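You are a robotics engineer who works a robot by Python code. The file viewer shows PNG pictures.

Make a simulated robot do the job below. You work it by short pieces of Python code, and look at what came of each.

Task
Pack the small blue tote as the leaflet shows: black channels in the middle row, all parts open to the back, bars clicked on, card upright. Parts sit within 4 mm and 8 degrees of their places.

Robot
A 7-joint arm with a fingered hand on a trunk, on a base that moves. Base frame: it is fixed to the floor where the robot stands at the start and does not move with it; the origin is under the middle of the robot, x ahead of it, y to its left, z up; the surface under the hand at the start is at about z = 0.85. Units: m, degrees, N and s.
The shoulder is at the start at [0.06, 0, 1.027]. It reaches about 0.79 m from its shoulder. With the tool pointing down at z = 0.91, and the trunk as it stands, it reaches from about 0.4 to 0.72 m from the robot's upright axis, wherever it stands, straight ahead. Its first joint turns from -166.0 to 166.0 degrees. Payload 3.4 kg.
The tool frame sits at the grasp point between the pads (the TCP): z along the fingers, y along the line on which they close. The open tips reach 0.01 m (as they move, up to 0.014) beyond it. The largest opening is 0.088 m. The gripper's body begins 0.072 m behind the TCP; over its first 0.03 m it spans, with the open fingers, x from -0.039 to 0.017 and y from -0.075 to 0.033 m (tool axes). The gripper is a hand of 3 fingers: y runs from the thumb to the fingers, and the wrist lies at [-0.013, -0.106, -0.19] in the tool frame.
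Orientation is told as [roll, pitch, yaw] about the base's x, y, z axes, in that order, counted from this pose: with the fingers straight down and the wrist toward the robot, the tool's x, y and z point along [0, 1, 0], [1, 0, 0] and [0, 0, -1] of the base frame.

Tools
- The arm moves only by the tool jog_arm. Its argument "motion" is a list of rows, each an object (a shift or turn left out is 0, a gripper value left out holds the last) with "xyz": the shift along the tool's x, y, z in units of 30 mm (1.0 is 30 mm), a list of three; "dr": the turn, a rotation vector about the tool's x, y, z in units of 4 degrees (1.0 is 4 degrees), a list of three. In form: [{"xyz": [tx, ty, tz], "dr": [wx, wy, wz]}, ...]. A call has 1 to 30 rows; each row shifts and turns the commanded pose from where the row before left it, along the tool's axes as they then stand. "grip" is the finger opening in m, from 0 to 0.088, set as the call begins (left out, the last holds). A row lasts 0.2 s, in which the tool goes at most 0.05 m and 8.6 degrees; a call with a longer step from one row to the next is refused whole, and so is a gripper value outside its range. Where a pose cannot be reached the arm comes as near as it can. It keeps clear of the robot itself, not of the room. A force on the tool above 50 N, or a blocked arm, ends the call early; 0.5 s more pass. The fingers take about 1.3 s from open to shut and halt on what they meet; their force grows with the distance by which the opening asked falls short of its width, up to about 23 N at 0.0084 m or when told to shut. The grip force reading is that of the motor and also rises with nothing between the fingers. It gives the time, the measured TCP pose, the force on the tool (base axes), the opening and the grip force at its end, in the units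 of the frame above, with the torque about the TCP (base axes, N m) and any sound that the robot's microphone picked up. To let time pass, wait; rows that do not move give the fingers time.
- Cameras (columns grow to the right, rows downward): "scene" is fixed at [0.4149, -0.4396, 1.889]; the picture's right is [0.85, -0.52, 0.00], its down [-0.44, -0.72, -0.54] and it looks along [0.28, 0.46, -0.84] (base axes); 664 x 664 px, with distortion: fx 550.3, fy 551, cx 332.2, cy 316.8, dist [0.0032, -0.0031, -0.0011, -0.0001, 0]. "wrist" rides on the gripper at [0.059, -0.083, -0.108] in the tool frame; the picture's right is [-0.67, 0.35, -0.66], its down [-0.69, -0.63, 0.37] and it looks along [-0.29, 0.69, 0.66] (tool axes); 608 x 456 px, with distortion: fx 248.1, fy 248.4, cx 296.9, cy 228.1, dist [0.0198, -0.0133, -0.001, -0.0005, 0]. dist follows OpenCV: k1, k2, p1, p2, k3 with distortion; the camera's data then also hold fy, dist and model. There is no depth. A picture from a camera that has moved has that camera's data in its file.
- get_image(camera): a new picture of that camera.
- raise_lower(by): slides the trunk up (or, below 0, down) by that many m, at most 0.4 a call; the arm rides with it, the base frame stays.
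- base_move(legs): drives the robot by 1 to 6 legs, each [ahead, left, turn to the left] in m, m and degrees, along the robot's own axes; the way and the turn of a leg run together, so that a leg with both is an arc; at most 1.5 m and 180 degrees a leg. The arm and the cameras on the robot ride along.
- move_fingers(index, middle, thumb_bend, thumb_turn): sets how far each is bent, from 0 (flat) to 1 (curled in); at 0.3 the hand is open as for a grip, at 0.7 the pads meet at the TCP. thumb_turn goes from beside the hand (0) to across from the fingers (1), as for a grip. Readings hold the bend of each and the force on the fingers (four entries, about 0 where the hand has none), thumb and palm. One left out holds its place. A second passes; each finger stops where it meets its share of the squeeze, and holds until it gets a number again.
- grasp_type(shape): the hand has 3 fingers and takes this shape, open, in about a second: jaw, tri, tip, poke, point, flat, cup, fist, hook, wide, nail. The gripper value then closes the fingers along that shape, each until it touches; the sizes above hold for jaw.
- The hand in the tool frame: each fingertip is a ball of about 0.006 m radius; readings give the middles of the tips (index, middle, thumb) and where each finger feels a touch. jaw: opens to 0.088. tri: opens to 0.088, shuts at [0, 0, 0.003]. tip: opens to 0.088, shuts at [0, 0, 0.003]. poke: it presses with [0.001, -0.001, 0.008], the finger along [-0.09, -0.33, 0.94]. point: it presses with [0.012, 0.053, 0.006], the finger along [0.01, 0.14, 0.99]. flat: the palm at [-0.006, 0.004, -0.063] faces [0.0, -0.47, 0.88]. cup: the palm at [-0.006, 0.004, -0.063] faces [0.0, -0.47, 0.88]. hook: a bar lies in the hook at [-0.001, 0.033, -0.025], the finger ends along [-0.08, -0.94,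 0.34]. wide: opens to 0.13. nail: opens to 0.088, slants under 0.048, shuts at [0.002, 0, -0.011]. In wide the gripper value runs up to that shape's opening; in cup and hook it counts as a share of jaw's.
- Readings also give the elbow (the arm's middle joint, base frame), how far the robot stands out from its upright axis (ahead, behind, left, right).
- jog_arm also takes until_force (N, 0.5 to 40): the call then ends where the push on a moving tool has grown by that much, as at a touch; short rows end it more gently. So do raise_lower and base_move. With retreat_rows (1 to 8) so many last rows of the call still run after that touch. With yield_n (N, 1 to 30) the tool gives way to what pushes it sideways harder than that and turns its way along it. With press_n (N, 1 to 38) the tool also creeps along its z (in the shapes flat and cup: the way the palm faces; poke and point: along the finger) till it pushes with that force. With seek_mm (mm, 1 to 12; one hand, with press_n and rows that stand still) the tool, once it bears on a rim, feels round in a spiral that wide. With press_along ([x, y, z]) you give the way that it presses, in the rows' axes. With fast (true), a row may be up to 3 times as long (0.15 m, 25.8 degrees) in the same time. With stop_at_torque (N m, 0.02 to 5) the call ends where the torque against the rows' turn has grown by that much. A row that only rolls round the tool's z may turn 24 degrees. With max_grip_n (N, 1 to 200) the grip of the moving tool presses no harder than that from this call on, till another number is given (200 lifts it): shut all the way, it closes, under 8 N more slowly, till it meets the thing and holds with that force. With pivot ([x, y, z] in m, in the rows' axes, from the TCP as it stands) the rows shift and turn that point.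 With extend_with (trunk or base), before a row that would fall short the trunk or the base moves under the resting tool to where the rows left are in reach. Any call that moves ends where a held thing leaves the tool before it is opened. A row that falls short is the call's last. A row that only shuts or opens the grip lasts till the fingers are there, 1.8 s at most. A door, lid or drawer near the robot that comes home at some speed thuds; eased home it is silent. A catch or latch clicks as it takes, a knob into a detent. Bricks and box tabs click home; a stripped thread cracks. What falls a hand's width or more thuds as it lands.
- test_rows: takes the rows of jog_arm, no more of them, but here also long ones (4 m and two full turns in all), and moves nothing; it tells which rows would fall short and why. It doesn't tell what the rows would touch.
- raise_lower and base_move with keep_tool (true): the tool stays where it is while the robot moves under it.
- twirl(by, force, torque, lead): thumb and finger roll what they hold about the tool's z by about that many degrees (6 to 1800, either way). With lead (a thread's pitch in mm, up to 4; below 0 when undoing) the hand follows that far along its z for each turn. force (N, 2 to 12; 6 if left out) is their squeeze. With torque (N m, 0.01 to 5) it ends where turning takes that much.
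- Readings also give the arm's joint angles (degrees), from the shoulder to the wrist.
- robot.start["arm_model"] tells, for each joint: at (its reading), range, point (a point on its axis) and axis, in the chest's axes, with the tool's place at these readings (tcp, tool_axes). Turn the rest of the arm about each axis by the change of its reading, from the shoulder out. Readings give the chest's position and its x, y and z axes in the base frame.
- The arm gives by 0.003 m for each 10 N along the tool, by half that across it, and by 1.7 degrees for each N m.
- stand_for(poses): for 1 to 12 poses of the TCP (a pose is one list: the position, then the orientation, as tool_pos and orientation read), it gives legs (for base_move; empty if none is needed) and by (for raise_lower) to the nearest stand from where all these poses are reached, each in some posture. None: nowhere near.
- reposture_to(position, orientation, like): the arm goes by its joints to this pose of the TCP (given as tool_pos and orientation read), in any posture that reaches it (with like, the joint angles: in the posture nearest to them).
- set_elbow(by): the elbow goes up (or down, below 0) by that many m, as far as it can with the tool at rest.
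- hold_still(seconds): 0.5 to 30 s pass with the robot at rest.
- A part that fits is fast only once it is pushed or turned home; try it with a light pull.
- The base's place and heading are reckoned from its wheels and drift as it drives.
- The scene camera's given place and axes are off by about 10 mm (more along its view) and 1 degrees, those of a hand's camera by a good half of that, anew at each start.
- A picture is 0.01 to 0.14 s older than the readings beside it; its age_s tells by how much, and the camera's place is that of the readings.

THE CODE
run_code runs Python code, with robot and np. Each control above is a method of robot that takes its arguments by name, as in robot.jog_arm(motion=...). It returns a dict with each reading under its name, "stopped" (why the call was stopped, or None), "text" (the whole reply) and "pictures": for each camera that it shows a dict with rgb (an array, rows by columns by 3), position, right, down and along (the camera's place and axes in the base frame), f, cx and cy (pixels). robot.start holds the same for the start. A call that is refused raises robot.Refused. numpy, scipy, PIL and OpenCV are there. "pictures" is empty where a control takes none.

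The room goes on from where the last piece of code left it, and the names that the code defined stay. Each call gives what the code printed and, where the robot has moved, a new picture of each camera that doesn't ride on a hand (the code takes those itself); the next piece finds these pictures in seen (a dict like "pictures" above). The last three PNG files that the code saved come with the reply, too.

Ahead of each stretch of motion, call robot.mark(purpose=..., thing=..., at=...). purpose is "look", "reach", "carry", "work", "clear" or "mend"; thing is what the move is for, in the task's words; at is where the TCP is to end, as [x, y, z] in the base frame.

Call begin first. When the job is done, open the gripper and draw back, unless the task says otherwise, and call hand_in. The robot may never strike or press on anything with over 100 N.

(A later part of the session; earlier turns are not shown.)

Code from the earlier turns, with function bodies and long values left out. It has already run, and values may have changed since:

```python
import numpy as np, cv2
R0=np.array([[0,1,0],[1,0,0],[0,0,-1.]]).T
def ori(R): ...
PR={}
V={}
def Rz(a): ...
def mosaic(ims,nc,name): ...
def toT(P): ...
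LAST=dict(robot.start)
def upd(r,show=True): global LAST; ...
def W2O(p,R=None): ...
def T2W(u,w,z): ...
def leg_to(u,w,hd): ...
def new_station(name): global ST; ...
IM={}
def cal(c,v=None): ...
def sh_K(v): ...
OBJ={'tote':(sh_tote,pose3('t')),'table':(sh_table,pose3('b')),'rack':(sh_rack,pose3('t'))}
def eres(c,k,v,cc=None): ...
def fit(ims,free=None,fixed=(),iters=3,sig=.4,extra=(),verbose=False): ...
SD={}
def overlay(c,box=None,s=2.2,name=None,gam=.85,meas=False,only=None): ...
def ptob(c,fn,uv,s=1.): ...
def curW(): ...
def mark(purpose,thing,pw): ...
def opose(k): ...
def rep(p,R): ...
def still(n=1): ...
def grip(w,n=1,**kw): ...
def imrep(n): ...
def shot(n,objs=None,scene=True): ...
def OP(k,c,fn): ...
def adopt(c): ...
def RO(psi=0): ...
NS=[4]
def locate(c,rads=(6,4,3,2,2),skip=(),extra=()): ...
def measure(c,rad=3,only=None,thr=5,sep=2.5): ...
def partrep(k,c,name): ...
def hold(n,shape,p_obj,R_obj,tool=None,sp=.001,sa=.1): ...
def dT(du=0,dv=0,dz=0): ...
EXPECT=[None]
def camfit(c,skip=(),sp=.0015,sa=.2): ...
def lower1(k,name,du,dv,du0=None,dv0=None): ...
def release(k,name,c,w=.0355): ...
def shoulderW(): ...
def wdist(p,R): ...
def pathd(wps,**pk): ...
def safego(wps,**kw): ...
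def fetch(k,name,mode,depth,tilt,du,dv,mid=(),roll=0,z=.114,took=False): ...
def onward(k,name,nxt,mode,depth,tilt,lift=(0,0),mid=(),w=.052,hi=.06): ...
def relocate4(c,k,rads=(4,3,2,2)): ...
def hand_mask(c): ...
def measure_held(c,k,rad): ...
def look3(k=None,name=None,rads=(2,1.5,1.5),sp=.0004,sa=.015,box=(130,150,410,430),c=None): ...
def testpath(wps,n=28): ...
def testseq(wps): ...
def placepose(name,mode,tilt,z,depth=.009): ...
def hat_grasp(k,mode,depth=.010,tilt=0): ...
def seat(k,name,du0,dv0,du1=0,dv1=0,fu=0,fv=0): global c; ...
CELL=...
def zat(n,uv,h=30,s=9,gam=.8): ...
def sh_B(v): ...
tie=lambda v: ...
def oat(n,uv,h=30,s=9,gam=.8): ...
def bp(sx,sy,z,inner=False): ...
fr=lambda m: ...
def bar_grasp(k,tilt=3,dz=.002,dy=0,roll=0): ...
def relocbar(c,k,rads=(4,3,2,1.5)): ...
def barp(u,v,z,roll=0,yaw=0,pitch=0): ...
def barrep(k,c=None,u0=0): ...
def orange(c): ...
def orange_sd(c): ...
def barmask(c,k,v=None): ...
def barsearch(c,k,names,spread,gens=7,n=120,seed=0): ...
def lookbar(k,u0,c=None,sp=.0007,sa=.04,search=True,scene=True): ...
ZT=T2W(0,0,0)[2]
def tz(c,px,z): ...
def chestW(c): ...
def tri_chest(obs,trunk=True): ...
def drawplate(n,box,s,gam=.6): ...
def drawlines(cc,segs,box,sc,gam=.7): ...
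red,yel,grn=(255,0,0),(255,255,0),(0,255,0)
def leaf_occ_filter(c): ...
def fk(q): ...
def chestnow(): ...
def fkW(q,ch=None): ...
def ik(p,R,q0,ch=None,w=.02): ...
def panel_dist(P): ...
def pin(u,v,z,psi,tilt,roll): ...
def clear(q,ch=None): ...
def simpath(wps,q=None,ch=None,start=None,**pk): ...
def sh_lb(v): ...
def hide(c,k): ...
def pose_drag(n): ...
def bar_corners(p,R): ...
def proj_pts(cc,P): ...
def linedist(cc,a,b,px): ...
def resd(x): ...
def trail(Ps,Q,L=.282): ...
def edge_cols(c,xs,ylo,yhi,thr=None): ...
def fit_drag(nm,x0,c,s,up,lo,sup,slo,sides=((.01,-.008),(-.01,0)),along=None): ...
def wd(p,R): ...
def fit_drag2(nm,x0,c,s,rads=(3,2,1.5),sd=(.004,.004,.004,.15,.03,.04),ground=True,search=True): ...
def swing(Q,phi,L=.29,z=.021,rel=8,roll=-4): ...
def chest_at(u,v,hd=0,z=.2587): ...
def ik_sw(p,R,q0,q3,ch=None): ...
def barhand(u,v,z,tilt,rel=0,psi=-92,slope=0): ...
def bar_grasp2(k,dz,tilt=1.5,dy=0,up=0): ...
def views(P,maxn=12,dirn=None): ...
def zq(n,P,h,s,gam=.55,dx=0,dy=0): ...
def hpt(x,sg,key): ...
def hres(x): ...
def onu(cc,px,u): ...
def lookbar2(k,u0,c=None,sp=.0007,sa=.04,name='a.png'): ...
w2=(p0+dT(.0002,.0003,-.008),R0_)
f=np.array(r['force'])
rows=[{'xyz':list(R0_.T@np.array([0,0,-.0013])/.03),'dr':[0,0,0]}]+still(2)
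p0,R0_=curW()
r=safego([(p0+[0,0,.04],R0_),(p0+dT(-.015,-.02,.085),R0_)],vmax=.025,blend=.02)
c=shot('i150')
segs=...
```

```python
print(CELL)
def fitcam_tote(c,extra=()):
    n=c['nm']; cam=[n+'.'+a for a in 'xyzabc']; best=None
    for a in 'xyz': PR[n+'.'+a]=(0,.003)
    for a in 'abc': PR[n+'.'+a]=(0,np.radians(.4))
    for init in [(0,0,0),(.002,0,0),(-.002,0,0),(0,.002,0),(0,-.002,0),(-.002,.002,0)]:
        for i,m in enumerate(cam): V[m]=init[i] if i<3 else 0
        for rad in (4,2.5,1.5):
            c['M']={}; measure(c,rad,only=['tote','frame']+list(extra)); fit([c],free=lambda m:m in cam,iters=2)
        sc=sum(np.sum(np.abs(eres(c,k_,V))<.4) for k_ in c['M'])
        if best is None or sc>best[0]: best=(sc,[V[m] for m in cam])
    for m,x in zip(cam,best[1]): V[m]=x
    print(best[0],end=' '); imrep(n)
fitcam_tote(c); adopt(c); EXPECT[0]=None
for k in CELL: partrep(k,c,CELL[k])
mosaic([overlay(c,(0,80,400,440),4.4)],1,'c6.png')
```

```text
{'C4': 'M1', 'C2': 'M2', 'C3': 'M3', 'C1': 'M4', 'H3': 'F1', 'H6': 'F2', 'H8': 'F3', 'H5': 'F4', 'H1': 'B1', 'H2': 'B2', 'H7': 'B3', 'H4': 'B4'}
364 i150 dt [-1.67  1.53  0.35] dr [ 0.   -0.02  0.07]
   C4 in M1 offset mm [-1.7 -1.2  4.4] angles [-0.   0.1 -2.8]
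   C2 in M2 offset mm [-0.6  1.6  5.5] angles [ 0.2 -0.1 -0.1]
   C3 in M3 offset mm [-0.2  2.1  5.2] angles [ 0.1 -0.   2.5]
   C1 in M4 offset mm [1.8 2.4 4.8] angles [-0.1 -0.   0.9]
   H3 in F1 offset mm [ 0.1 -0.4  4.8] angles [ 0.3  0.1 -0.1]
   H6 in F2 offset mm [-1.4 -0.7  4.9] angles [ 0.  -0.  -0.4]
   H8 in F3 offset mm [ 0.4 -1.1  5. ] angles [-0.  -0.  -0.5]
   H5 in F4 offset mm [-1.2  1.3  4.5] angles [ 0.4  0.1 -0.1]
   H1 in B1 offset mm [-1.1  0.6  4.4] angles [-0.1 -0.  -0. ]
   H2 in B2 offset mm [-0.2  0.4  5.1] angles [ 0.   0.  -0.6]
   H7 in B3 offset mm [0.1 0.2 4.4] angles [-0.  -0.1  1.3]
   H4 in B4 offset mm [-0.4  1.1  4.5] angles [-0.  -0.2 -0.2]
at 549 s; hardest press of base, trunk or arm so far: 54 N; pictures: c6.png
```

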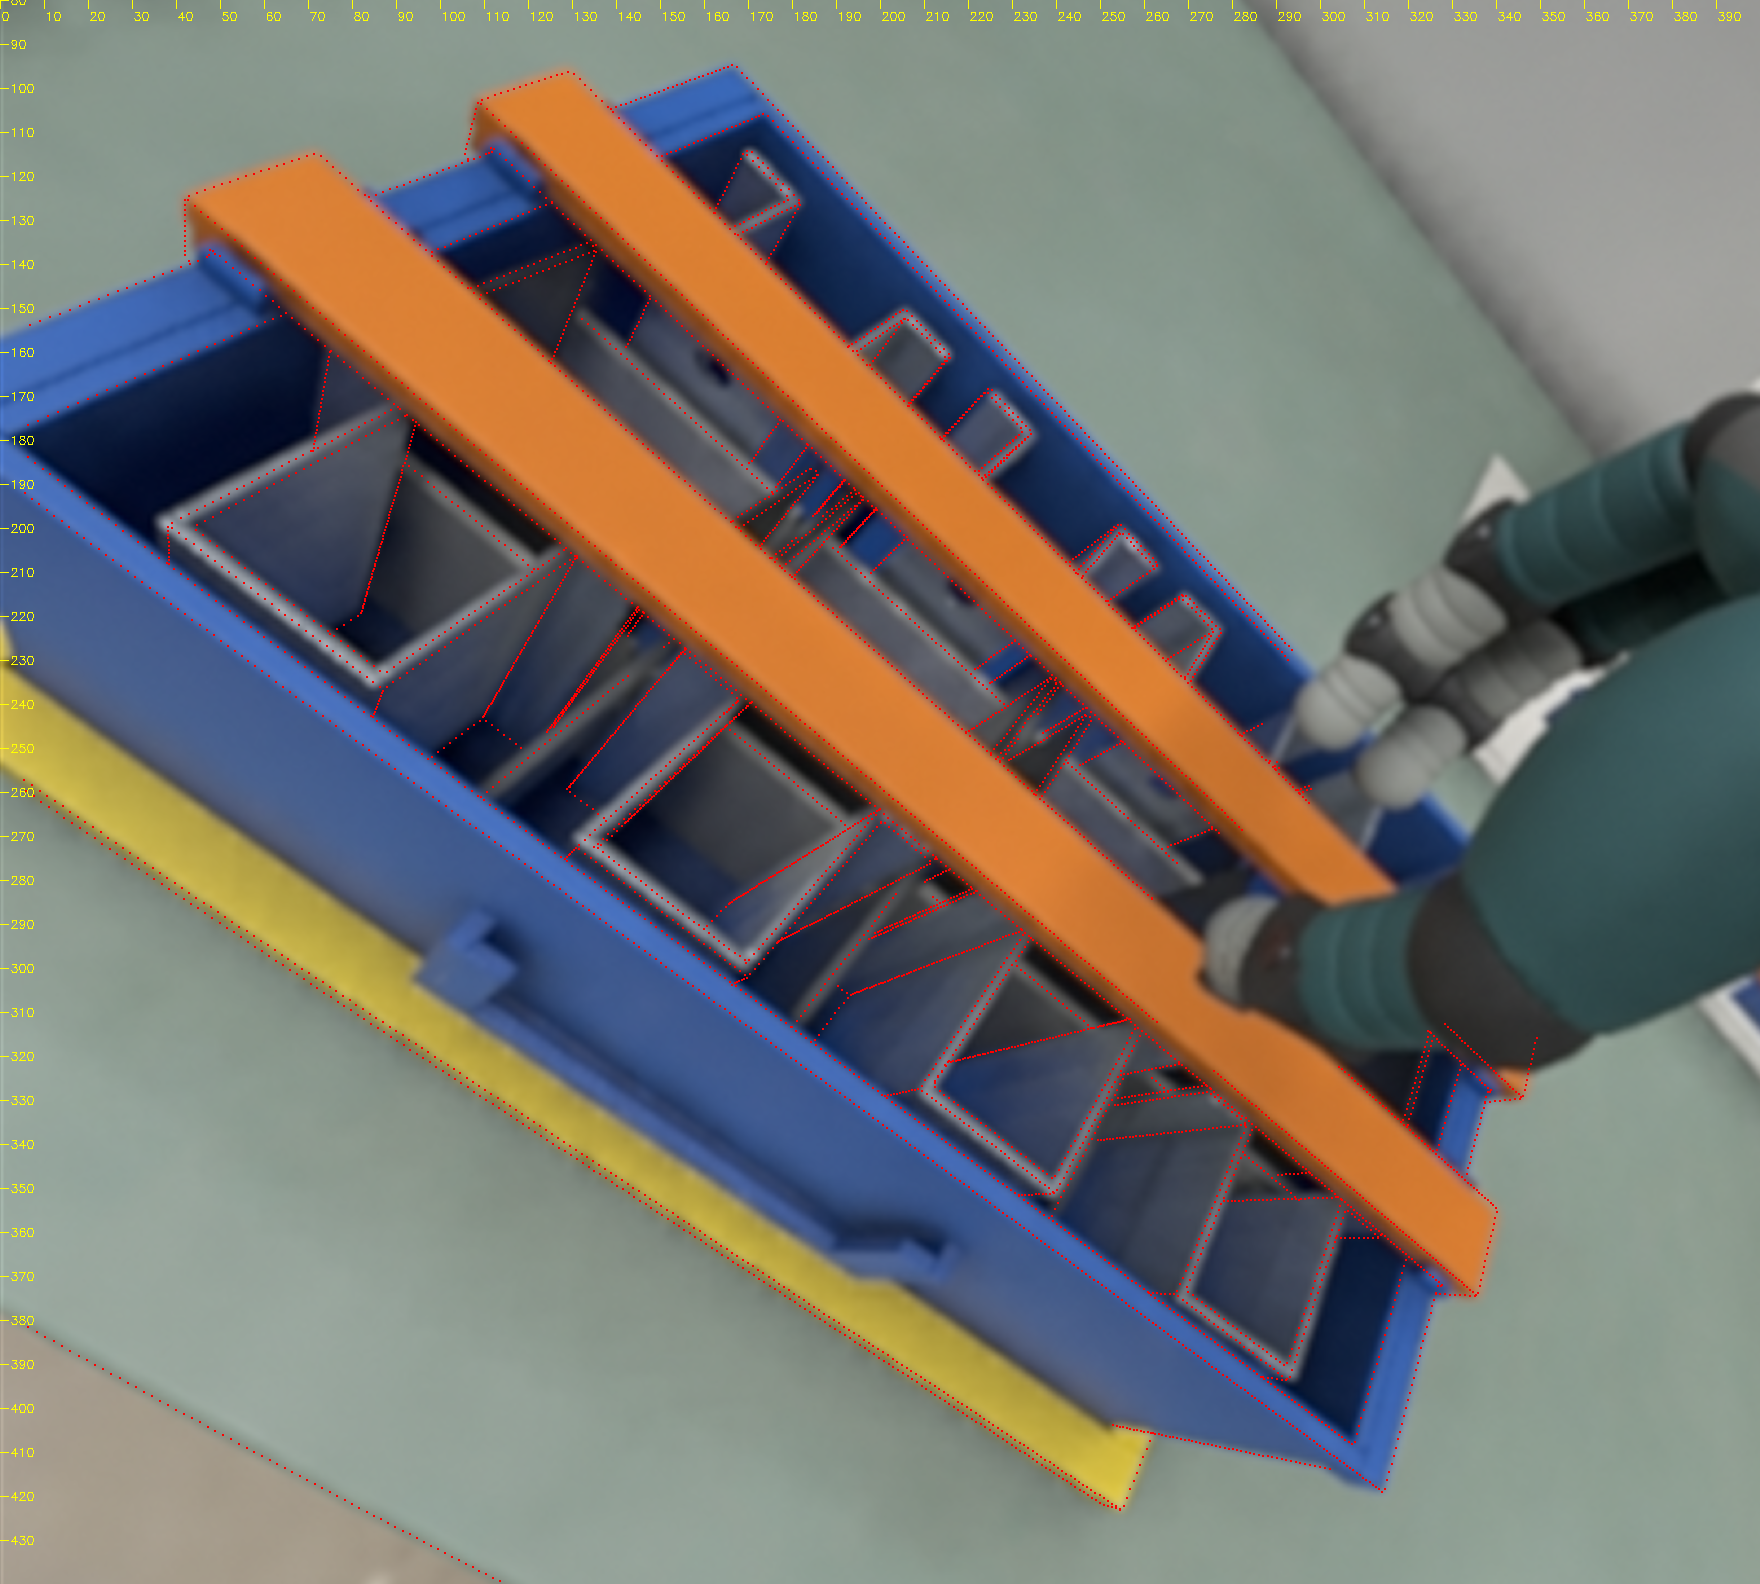

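```python
lg=leg_to(-.625,.10,0); print(lg)
pk,Rk=opose('K1')
mark('reach','card',pk+[0,0,.09])
r=upd(robot.base_move(legs=[lg])); print(r['stopped']); new_station('C')
c=shot('i151'); NS[0]=152; print(rep(*curW()))
mosaic([overlay(c,(0,0,608,456),1.8)],1,'c7.png')
```

```text
[-0.014888516388621337, 0.44421179137990335, -0.6406457999313825]
t 551.7 pos [0.4754, 0.6346, 1.0407] ori [-0.6, -0.3, 11.0] F [0.2, 0.0, -0.4] T [0.01, 0.03, 0.01] w 0.0274 gf 0.0 q [-26.2, 44.0, 19.5, 61.8, 133.6, -52.7, -121.5]  
   {'hardest press of base, trunk or arm so far': '54 N', 'stops so far': 1}
None
(array([-51.6, 417.3, 191.9]), array([179.7 ,   0.6 ,  89.84]))
at 552 s; hardest press of base, trunk or arm so far: 54 N; pictures: scene, c7.png
```

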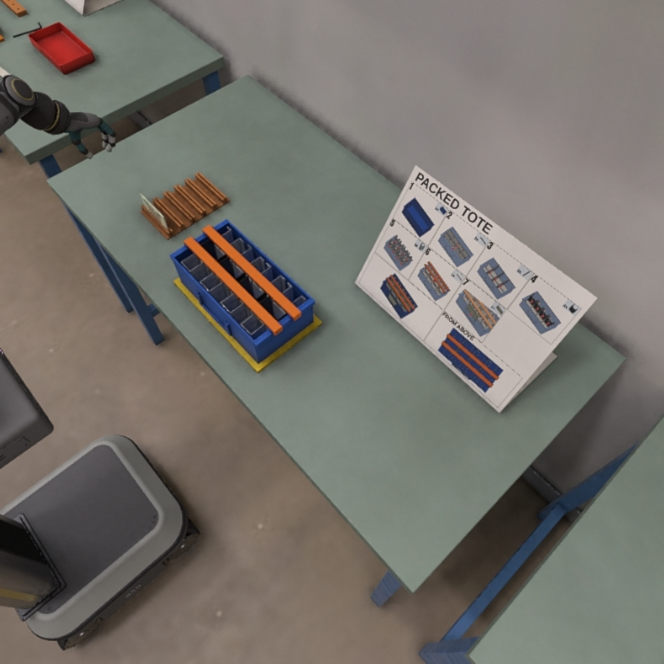

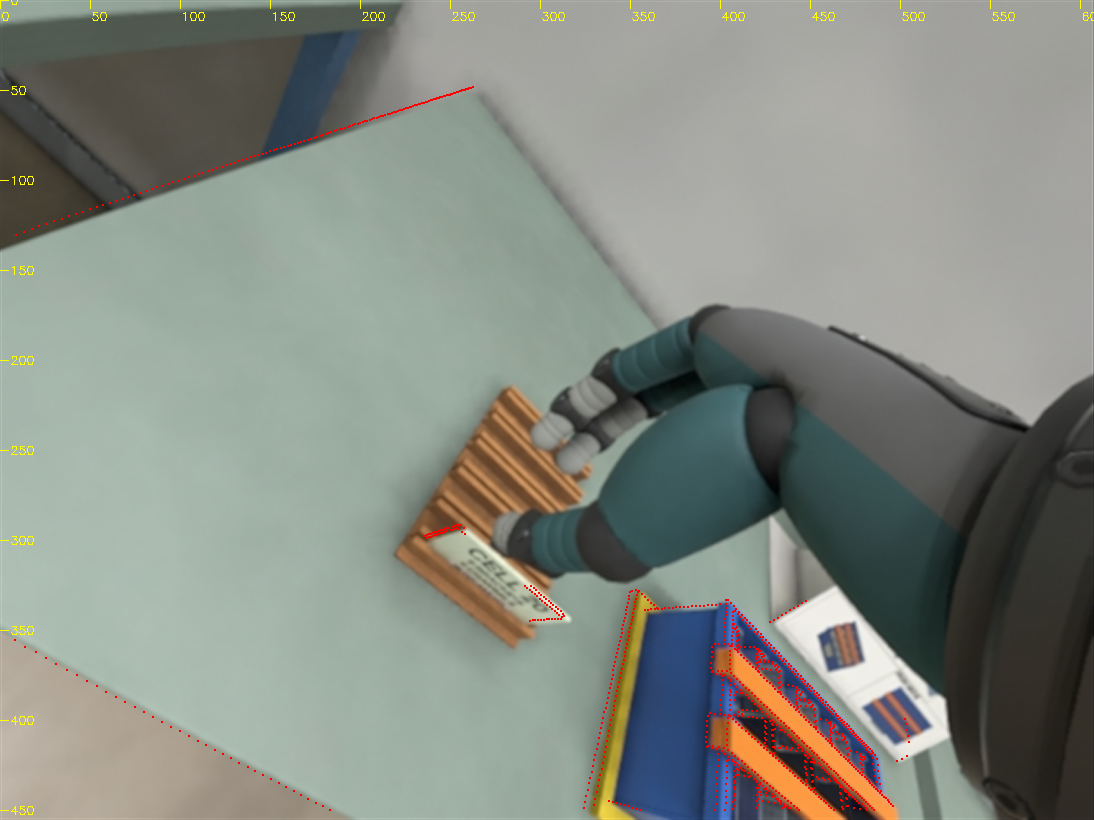

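```python
for k in list(c['objs']):
    if k not in ('tote','frame','table','leaf','B1','B2','K1'): c['objs'].pop(k)
locate(c,rads=(8,6,4,3,2,2)); print(rep(*curW()))
pk,Rk=opose('K1'); Rg=Rk@R0
ppre=pk+[0,0,.065]
q0=np.array(LAST['joint angles'])
qn,e=ik_sw(ppre,Rg,[-20,40,0,80,-40,45,40],0); print(qn.round(0),e)
for t in np.linspace(0,1,11):
    pts,ax,Rt=fkW(q0+(qn-q0)*t); print(round(t,1),(toT(pts[7])[0]*1000).round(0),(toT(pts[7]+Rt@[.065,-.097,-.121])[0]*1000).round(0))
q=qn
for p in [pk,pk+[0,0,.09],T2W(-.09,.2,.16),T2W(-.09,.1,.16),T2W(-.085,0,.14),T2W(-.078,0,.11)]:
    for _ in range(2): q,e=ik(p,Rg,q)
    print(q.round(0),round(wd(p,Rg),3))
mosaic([overlay(c,(150,150,550,456),3.5)],1,'c8.png')
```

```text
(387, 0.238) i151 dt [-0.    0.   -0.28] dr [-0.08  0.05 -0.  ]
C_x=-0.56(0.75) C_y=4.29(0.96) C_a=-0.01(0.09)
(array([-52.5, 422.2, 192.3]), array([179.73,   0.71,  89.85]))
[-26.  43.  -0.  74. -29.  33.  47.] 1.224039226268946e-13
0.0 [-53. 423. 193.] [-150.  489.  313.]
0.1 [ -3. 419. 219.] [-124.  485.  316.]
0.2 [ 29. 427. 248.] [-111.  482.  323.]
0.3 [ 44. 444. 269.] [-109.  481.  329.]
0.4 [ 44. 465. 277.] [-116.  477.  329.]
0.5 [ 33. 480. 267.] [-125.  471.  324.]
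0.6 [ 17. 484. 242.] [-133.  461.  315.]
0.7 [  1. 470. 209.] [-137.  449.  302.]
0.8 [-11. 439. 173.] [-135.  435.  286.]
0.9 [-16. 391. 144.] [-126.  417.  268.]
1.0 [-14. 331. 128.] [-111.  396.  249.]
[-28.  50.  -4.  75. -31.  25.  52.] 0.495
[-25.  41.   1.  72. -27.  36.  44.] 0.502
[-13.  16.   0. 109. -23.  20.  33.] 0.39
[ 13.  15.  12. 111.  -5.  17.   2.] 0.381
[ 40.  23.  26. 107.   5.  17. -22.] 0.398
[ 37.  27.  24. 106.   3.  13. -22.] 0.401
at 552 s; hardest press of base, trunk or arm so far: 54 N; pictures: c8.png
```

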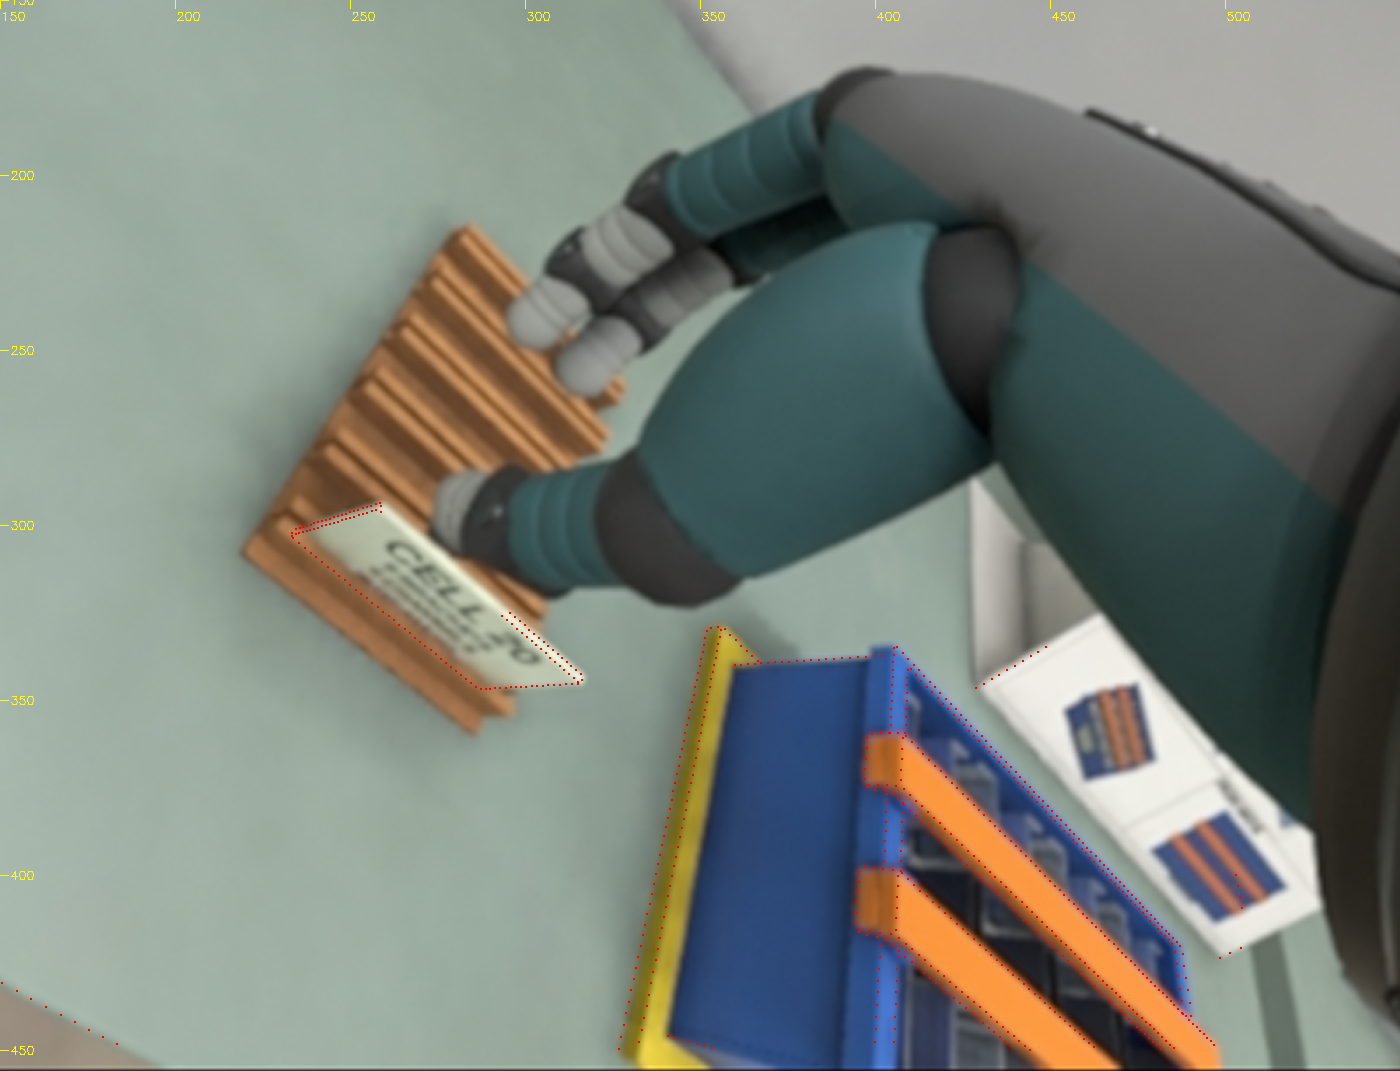

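```python
ppre=pk+[0,0,.06]
qn,e=ik_sw(ppre,Rg,qn,-8); print(qn.round(0))
po,Ro=W2O(ppre,Rg)
mark('reach','card',ppre)
r=upd(robot.reposture_to(position=[float(x) for x in po],orientation=[float(x) for x in ori(Ro)],like=[float(x) for x in qn])); EXPECT[0]=None
c=shot('i152',objs={k:OBJ[k] for k in ('tote','frame','table','rack','K1','B1','B2')}); NS[0]=153; print(LAST['chest position'],rep(*curW()))
mosaic([overlay(c,(0,0,608,456),1.8)],1,'c9.png')
```

```text
[-31.  44.  -8.  74. -21.  31.  42.]
t 555.0 pos [0.5313, 0.5514, 0.9732] ori [0.2, 0.0, 10.9] F [-0.5, 0.2, -0.8] T [0.0, -0.04, -0.01] w 0.0274 gf 0.1 q [-30.8, 43.6, -8.1, 73.7, -19.8, 30.8, 41.0]  
   {'hardest press of base, trunk or arm so far': '54 N', 'stops so far': 1}
[-0.0261, 0.2093, 1.1082] (array([-13.5, 330.6, 124.4]), array([180.  ,  -0.2 ,  89.81]))
at 555 s; hardest press of base, trunk or arm so far: 54 N; pictures: scene, c9.png
```

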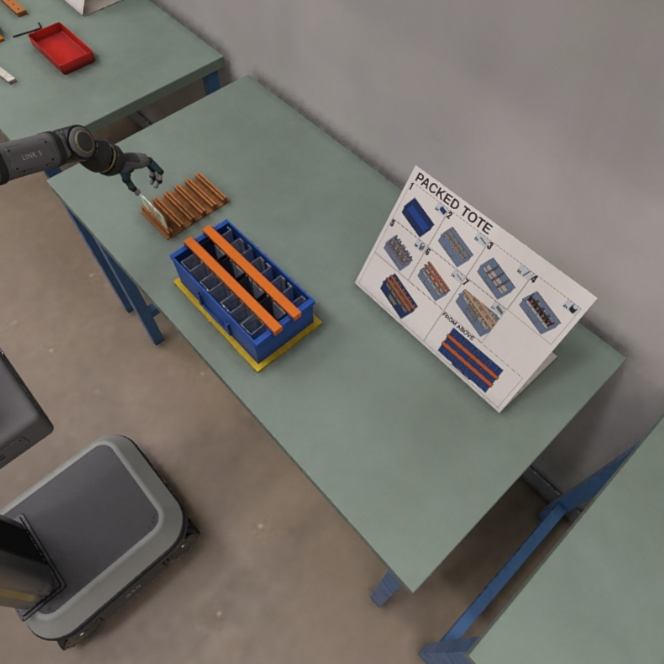

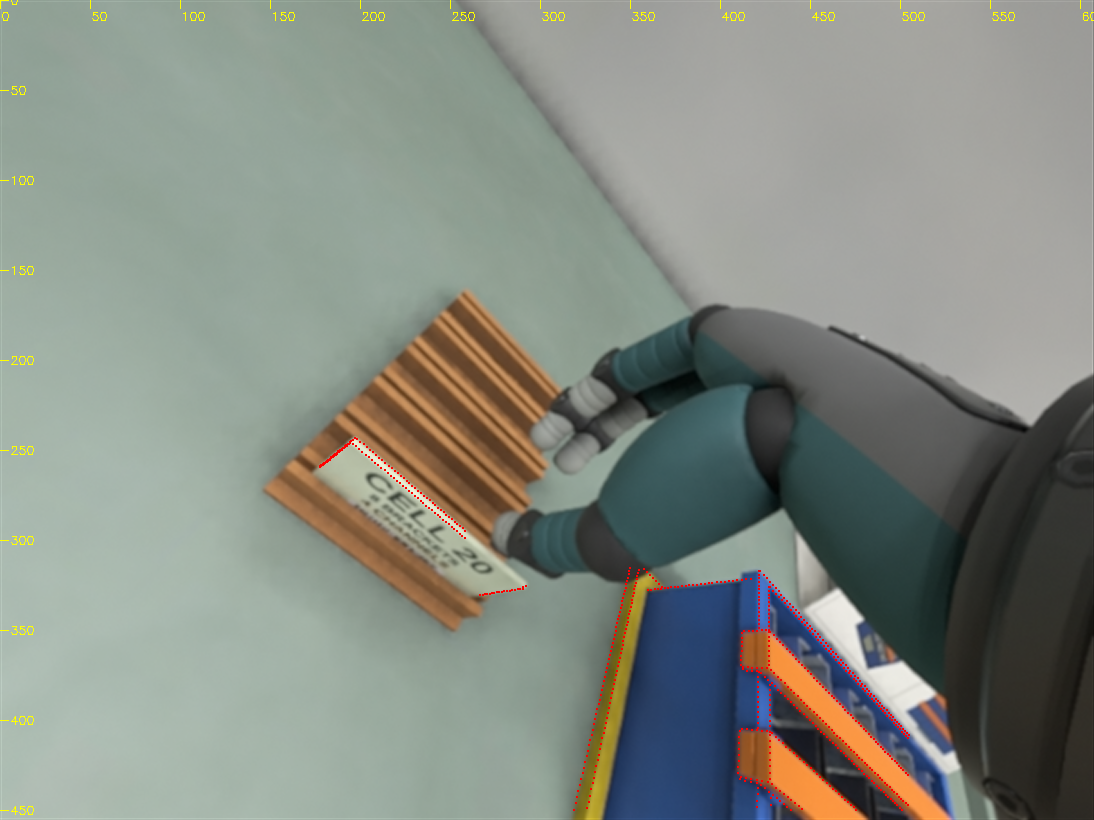

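```python
n=c['nm']
for a in 'xyz': PR[n+'.'+a]=(0,.002)
for a in 'abc': PR[n+'.'+a]=(0,np.radians(.25))
for rad in (3,2,1.5):
    measure(c,rad); o=fit([c],free=lambda m:m.startswith(n+'.'))
print(o); imrep(n); adopt(c); print(rep(*curW()))
pk,Rk=opose('K1'); Rg=Rz(np.arctan2(Rk[1,0],Rk[0,0]))@R0
pg=pk+[0,0,-.005]-Rg@[-.001,-.0005,.003]
mark('reach','card',pg)
r=safego([(pg+[0,0,.02],Rg),(pg,Rg)],vmax=.012,blend=.006,grip=.02)
c=shot('i153',objs={k:OBJ[k] for k in ('tote','frame','table','rack','K1','B1','B2')}); NS[0]=154; camfit(c); imrep('i153'); adopt(c); EXPECT[0]=None
p,R=curW(); print('tips in card frame',((p+np.array(LAST['fingertips'])@R.T-pk)@Rk*1000).round(1))
mosaic([overlay(c,(150,130,450,400),4)],1,'d1.png')
```

```text
(312, 0.238)
i152 dt [ 0.29 -0.03 -0.06] dr [-0.    0.05 -0.05]
(array([-13. , 329.7, 123.8]), array([-179.97,   -0.19,   89.87]))
   wrist distance 0.497..0.498
t 556.9 pos [0.5301, 0.5521, 0.9116] ori [-0.2, -0.4, 10.5] F [0.2, 0.0, -0.1] T [0.02, 0.0, 0.04] w 0.0185 gf 0.0 q [-33.9, 50.6, -11.9, 74.9, -21.2, 23.5, 46.7]  
   {"joints allow a turn about the tool's z of": [50.0, -80.0], 'hardest press of base, trunk or arm so far': '54 N', 'stops so far': 1}
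   rows 7 err mm [-1.2 -0.3  1.3] deg [-0.12 -0.43 -0.39] T-frame [-14.6 331.5  62.8]
i153 dt [ 1.27  0.18 -1.2 ] dr [-0.1   0.11 -0.02]
tips in card frame [[ 16.7   6.3  -6.2]
 [ 16.4  -8.9  -6.9]
 [-15.8   0.4  -4.6]]
at 557 s; hardest press of base, trunk or arm so far: 54 N; pictures: scene, d1.png
```

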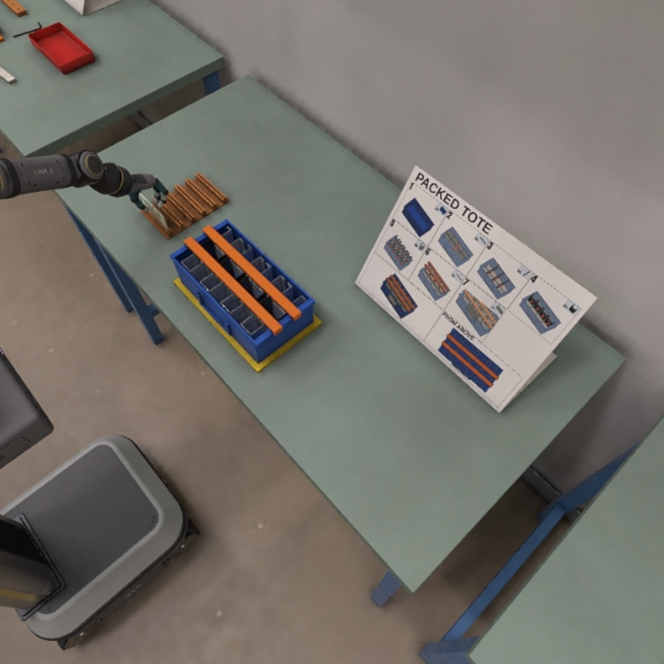

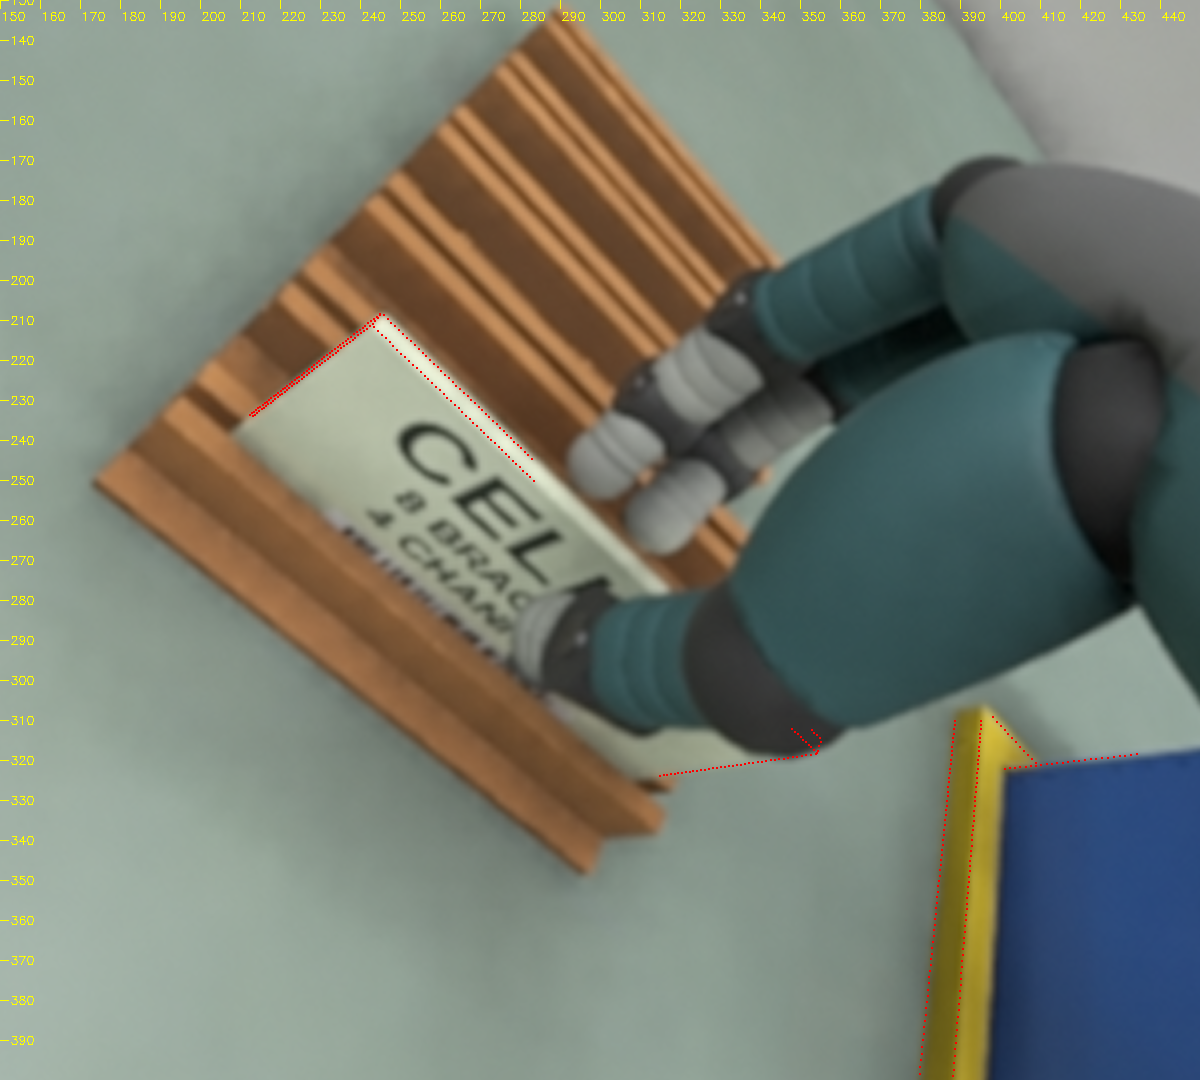

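```python
r=grip(0,1,max_grip_n=10)
p,R=curW(); OBJ['K1']=hold('hK_',sh_K,pk,Rk,sp=.0012,sa=.12)
mark('carry','card',p+[0,0,.045])
r=safego([(p+[0,0,.045],R)],vmax=.01,acc=.004)
KO=('tote','frame','table','rack','K1','B1','B2')
c=shot('i154',objs={k:OBJ[k] for k in KO}); NS[0]=155; print(LAST['fingertips'],LAST['finger forces'])
mosaic([overlay(c,(150,130,450,400),4),overlay(IM['i154_s'],(100,130,220,250),8,only=['K1'])],2,'d2.png')
```

```text
t 558.2 pos [0.5302, 0.5523, 0.9116] ori [-0.1, -0.4, 10.5] F [0.0, 0.0, -0.6] T [0.01, -0.02, -0.02] w 0.0 gf 9.5 q [-33.9, 50.6, -11.9, 74.8, -21.2, 23.5, 46.7]  
   {'mean force': [-0.02, 0.09, 0.0], 'touch': [[0.0039, -0.002, 0.0028], [-0.0099, -0.0028, 0.0027], [0.0001, -0.0053, 0.0027]], "joints allow a turn about the tool's z of": [50.0, -80.0], 'hardest press of base, trunk or arm so far': '54 N', 'stops so far': 1}
   tips [[0.0048, 0.0021, 0.0028], [-0.0099, 0.0024, 0.0021], [-0.0007, -0.0095, 0.0015]] [8.7, 1.4, 0.1, 0.0, 9.6, 0.0]
   wrist distance 0.494..0.496
t 560.0 pos [0.5303, 0.5514, 0.955] ori [-0.1, -0.3, 10.6] F [-0.3, 0.4, -0.3] T [0.0, 0.0, -0.01] w 0.0 gf 10.5 q [-32.6, 45.6, -10.1, 74.3, -20.3, 28.6, 43.4]  
   {'touch': [[0.0051, -0.0016, 0.003], [-0.0091, 0.0011, 0.0031], [0.0007, -0.0048, 0.0022]], "joints allow a turn about the tool's z of": [50.0, -80.0], 'hardest press of base, trunk or arm so far': '54 N', 'stops so far': 1}
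   rows 7 err mm [ 0.1 -0.9 -1.6] deg [-0.02  0.1   0.1 ] T-frame [-14.5 330.8 106.2]
[[0.0061, 0.0014, 0.0024], [-0.0095, 0.0045, 0.003], [-0.0007, -0.0095, 0.0015]] [7.2, 2.6, 0.0, 0.0, 9.7, 0.0]
at 560 s; hardest press of base, trunk or arm so far: 54 N; pictures: scene
```

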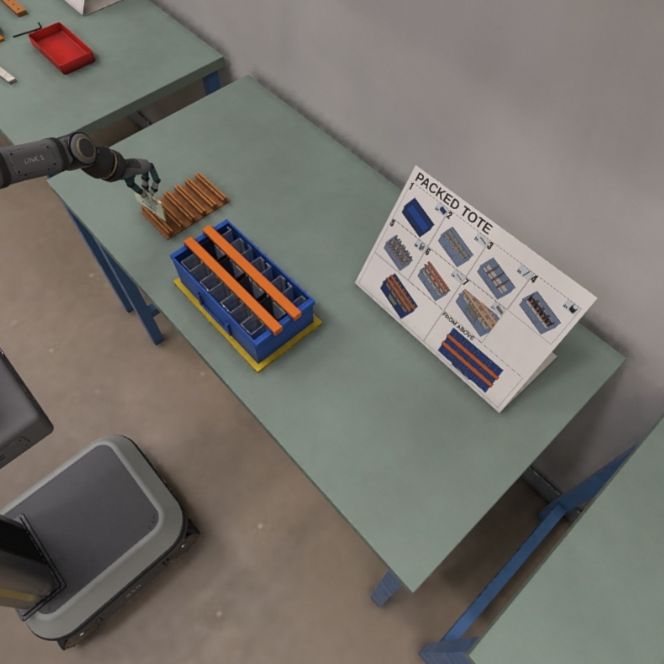

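View /workdir/runs/start0/d2.png

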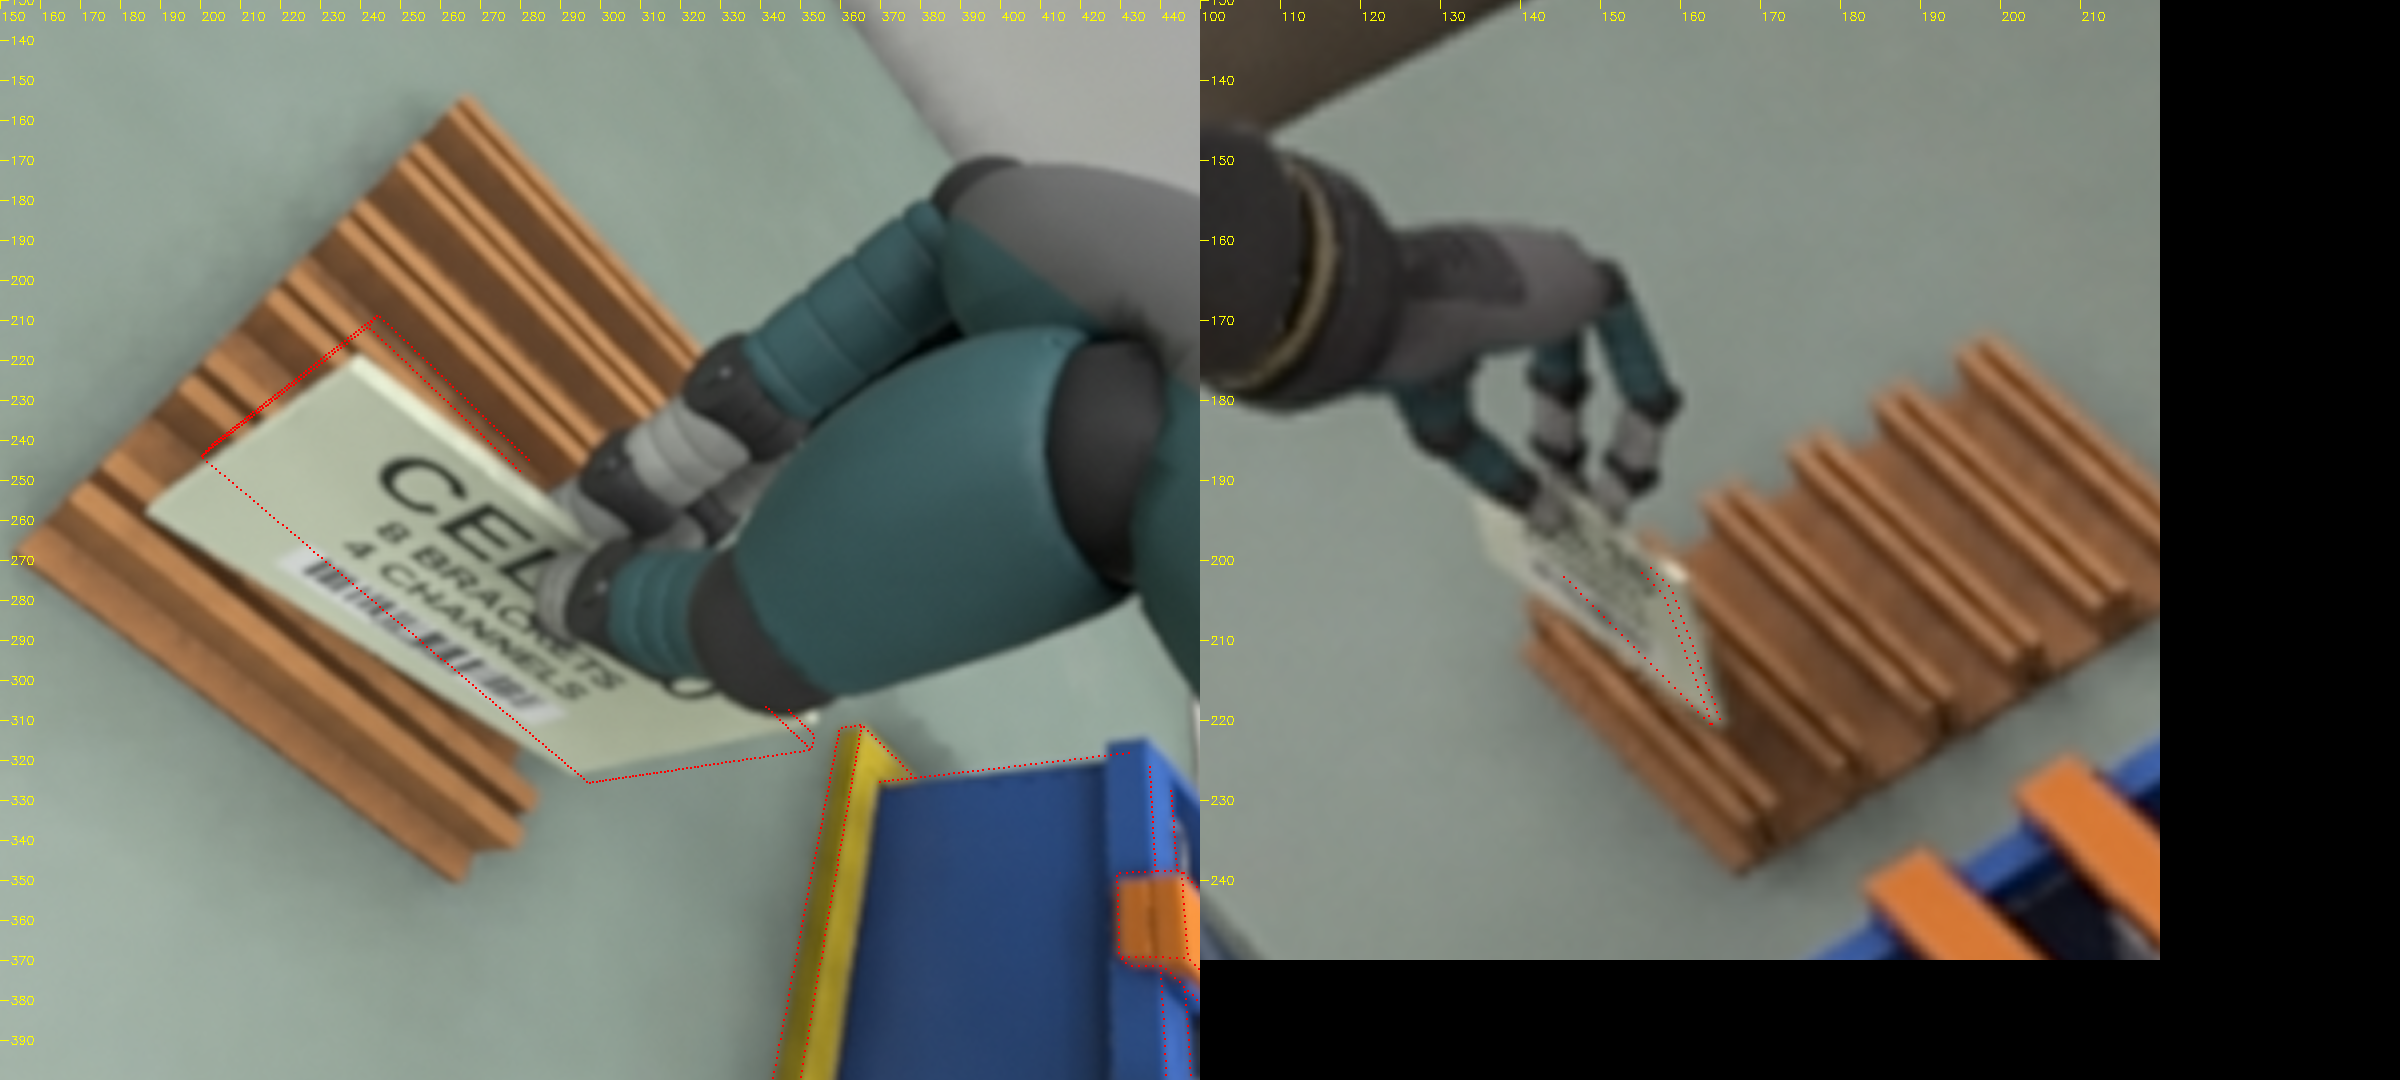

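```python
c=IM['i154']
a=overlay(c,(150,170,400,360),4,only=['K1'])
b=overlay(IM['i154_s'],(115,160,195,240),9,only=['K1'])
mosaic([a,b],2,'k154.png')
```

```text
at 560 s; hardest press of base, trunk or arm so far: 54 N; pictures: k154.png
```

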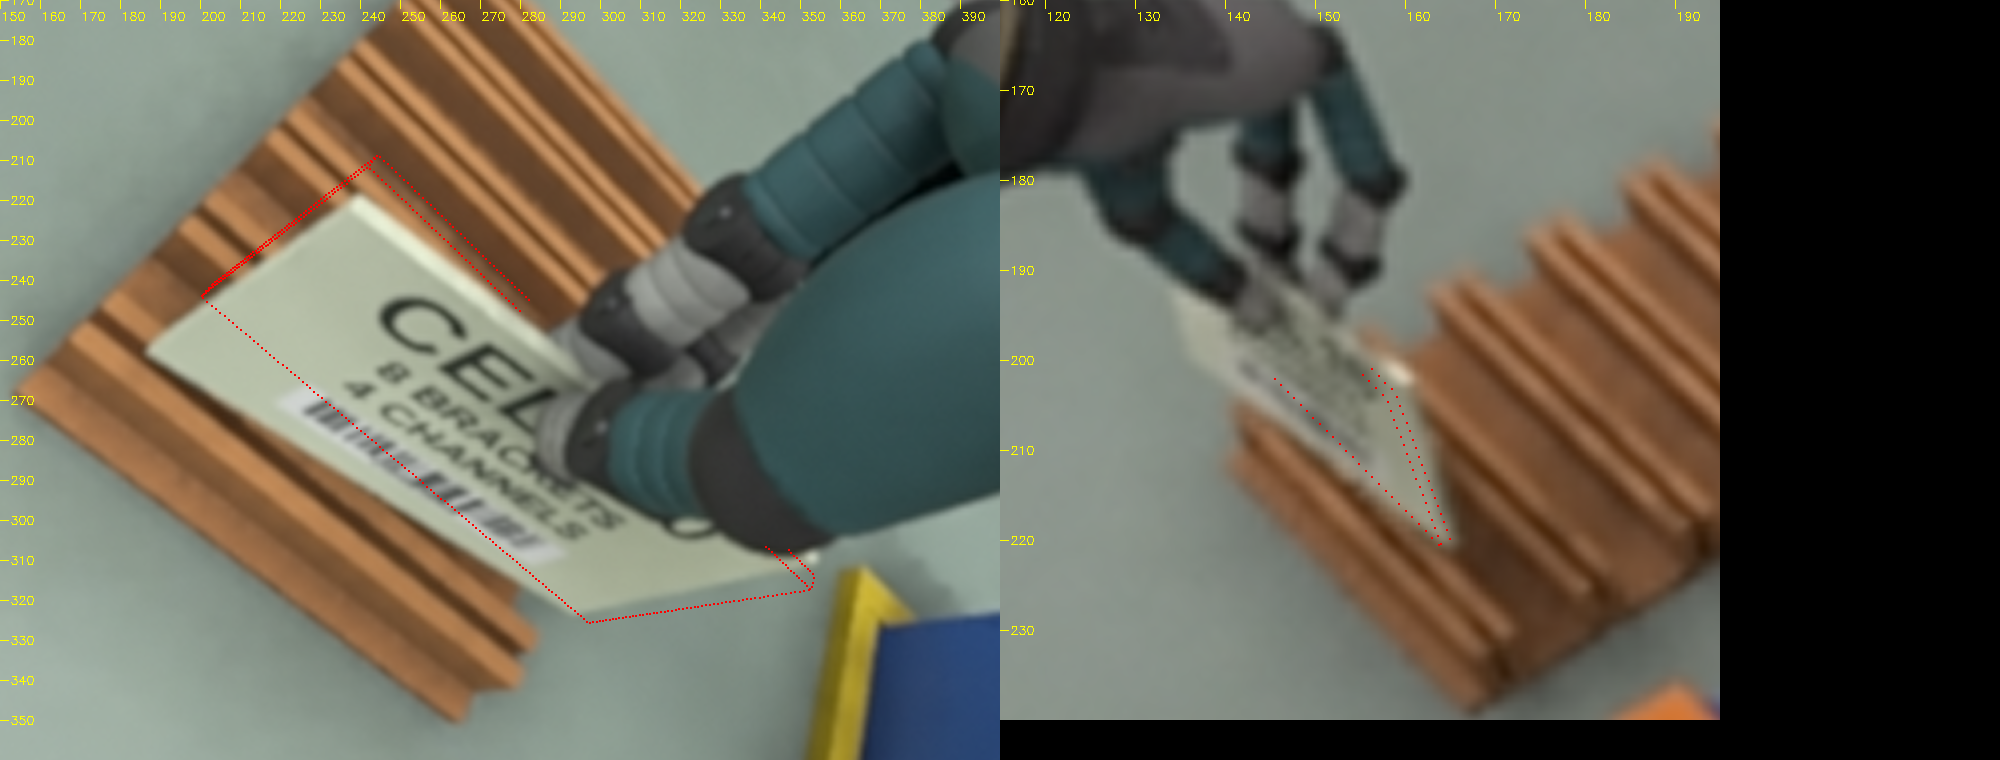

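```python
c=IM['i154']; s=IM['i154_s']
print(c['objs'].keys(), s['objs'].keys(), PR['KH'],PR['KL'],PR['KT'])
def KC(sx,sy,top): return lambda v:(sx*v['KT']/2,sy*v['KL']/2,0 if top else -v['KH'])
ex=[ptob(c,OP('K1',c,KC(1,1,1)),(239.5,218),.7),ptob(c,OP('K1',c,KC(-1,1,1)),(237,221),.7),ptob(c,OP('K1',c,KC(-1,1,0)),(186,258),.7),ptob(c,OP('K1',c,KC(-1,-1,0)),(295.5,323),.7),ptob(c,OP('K1',c,KC(-1,-1,1)),(353,311),1.5),
    ptob(s,OP('K1',s,KC(-1,1,0)),(136,199),.7),ptob(s,OP('K1',s,KC(0,-1,1)),(160.5,202),.7),ptob(s,OP('K1',s,KC(0,-1,0)),(165.5,221),.7)]
for m in 'xyz': PR['hK_'+m]=(0,.003)
for m in 'apq': PR['hK_'+m]=(0,.3)
PR['KH']=(.058,.004)
fr=lambda m:m.startswith('hK_') or m=='KH'
print(fit([],free=fr,extra=ex,iters=8)); print([f(V).round(1) for f in ex]); print(V['KH'],rep(*OBJ['K1'][1](V,c)))
for i in range(3):
    c['M']={}; s['M']={}; measure(c,1.5,only=['K1']); measure(s,1.2,only=['K1']); print(fit([c,s],free=fr,extra=ex))
print(V['KH'],rep(*OBJ['K1'][1](V,c)),{m:(round(V[m],4),round(SD[m],4)) for m in V if fr(m)})
a=overlay(c,(150,170,400,360),4,only=['K1'])
b=overlay(s,(115,160,195,240),9,only=['K1'])
mosaic([a,b],2,'k154b.png')
```

```text
dict_keys(['tote', 'frame', 'table', 'rack', 'K1', 'B1', 'B2']) dict_keys(['tote', 'frame', 'table', 'rack', 'K1', 'B1', 'B2']) (0.05, 0.01) (0.1, 0.004) (0.003, 0.001)
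(16, 0.659)
[array([-0.7, -0.4]), array([0.3, 0.5]), array([ 1.5, -0. ]), array([-1.2,  0.1]), array([ 0.7, -1.2]), array([-0.7,  1.1]), array([-0.1,  0.6]), array([-0.9, -0.9])]
0.057894864772954094 (array([-15.6, 330.1, 108.2]), array([2.07, 4.15, 9.04]))
(133, 0.228)
(134, 0.222)
(134, 0.221)
0.059517858855947 (array([-16.3, 330. , 108.6]), array([2.03, 3.23, 8.71])) {'KH': (np.float64(0.0595), np.float64(0.0008)), 'hK_x': (np.float64(-0.0002), np.float64(0.0002)), 'hK_y': (np.float64(-0.003), np.float64(0.0003)), 'hK_z': (np.float64(-0.0021), np.float64(0.0005)), 'hK_a': (np.float64(-0.1526), np.float64(0.0034)), 'hK_p': (np.float64(0.0595), np.float64(0.0076)), 'hK_q': (np.float64(0.0289), np.float64(0.0046))}
at 560 s; hardest press of base, trunk or arm so far: 54 N; pictures: k154b.png
```

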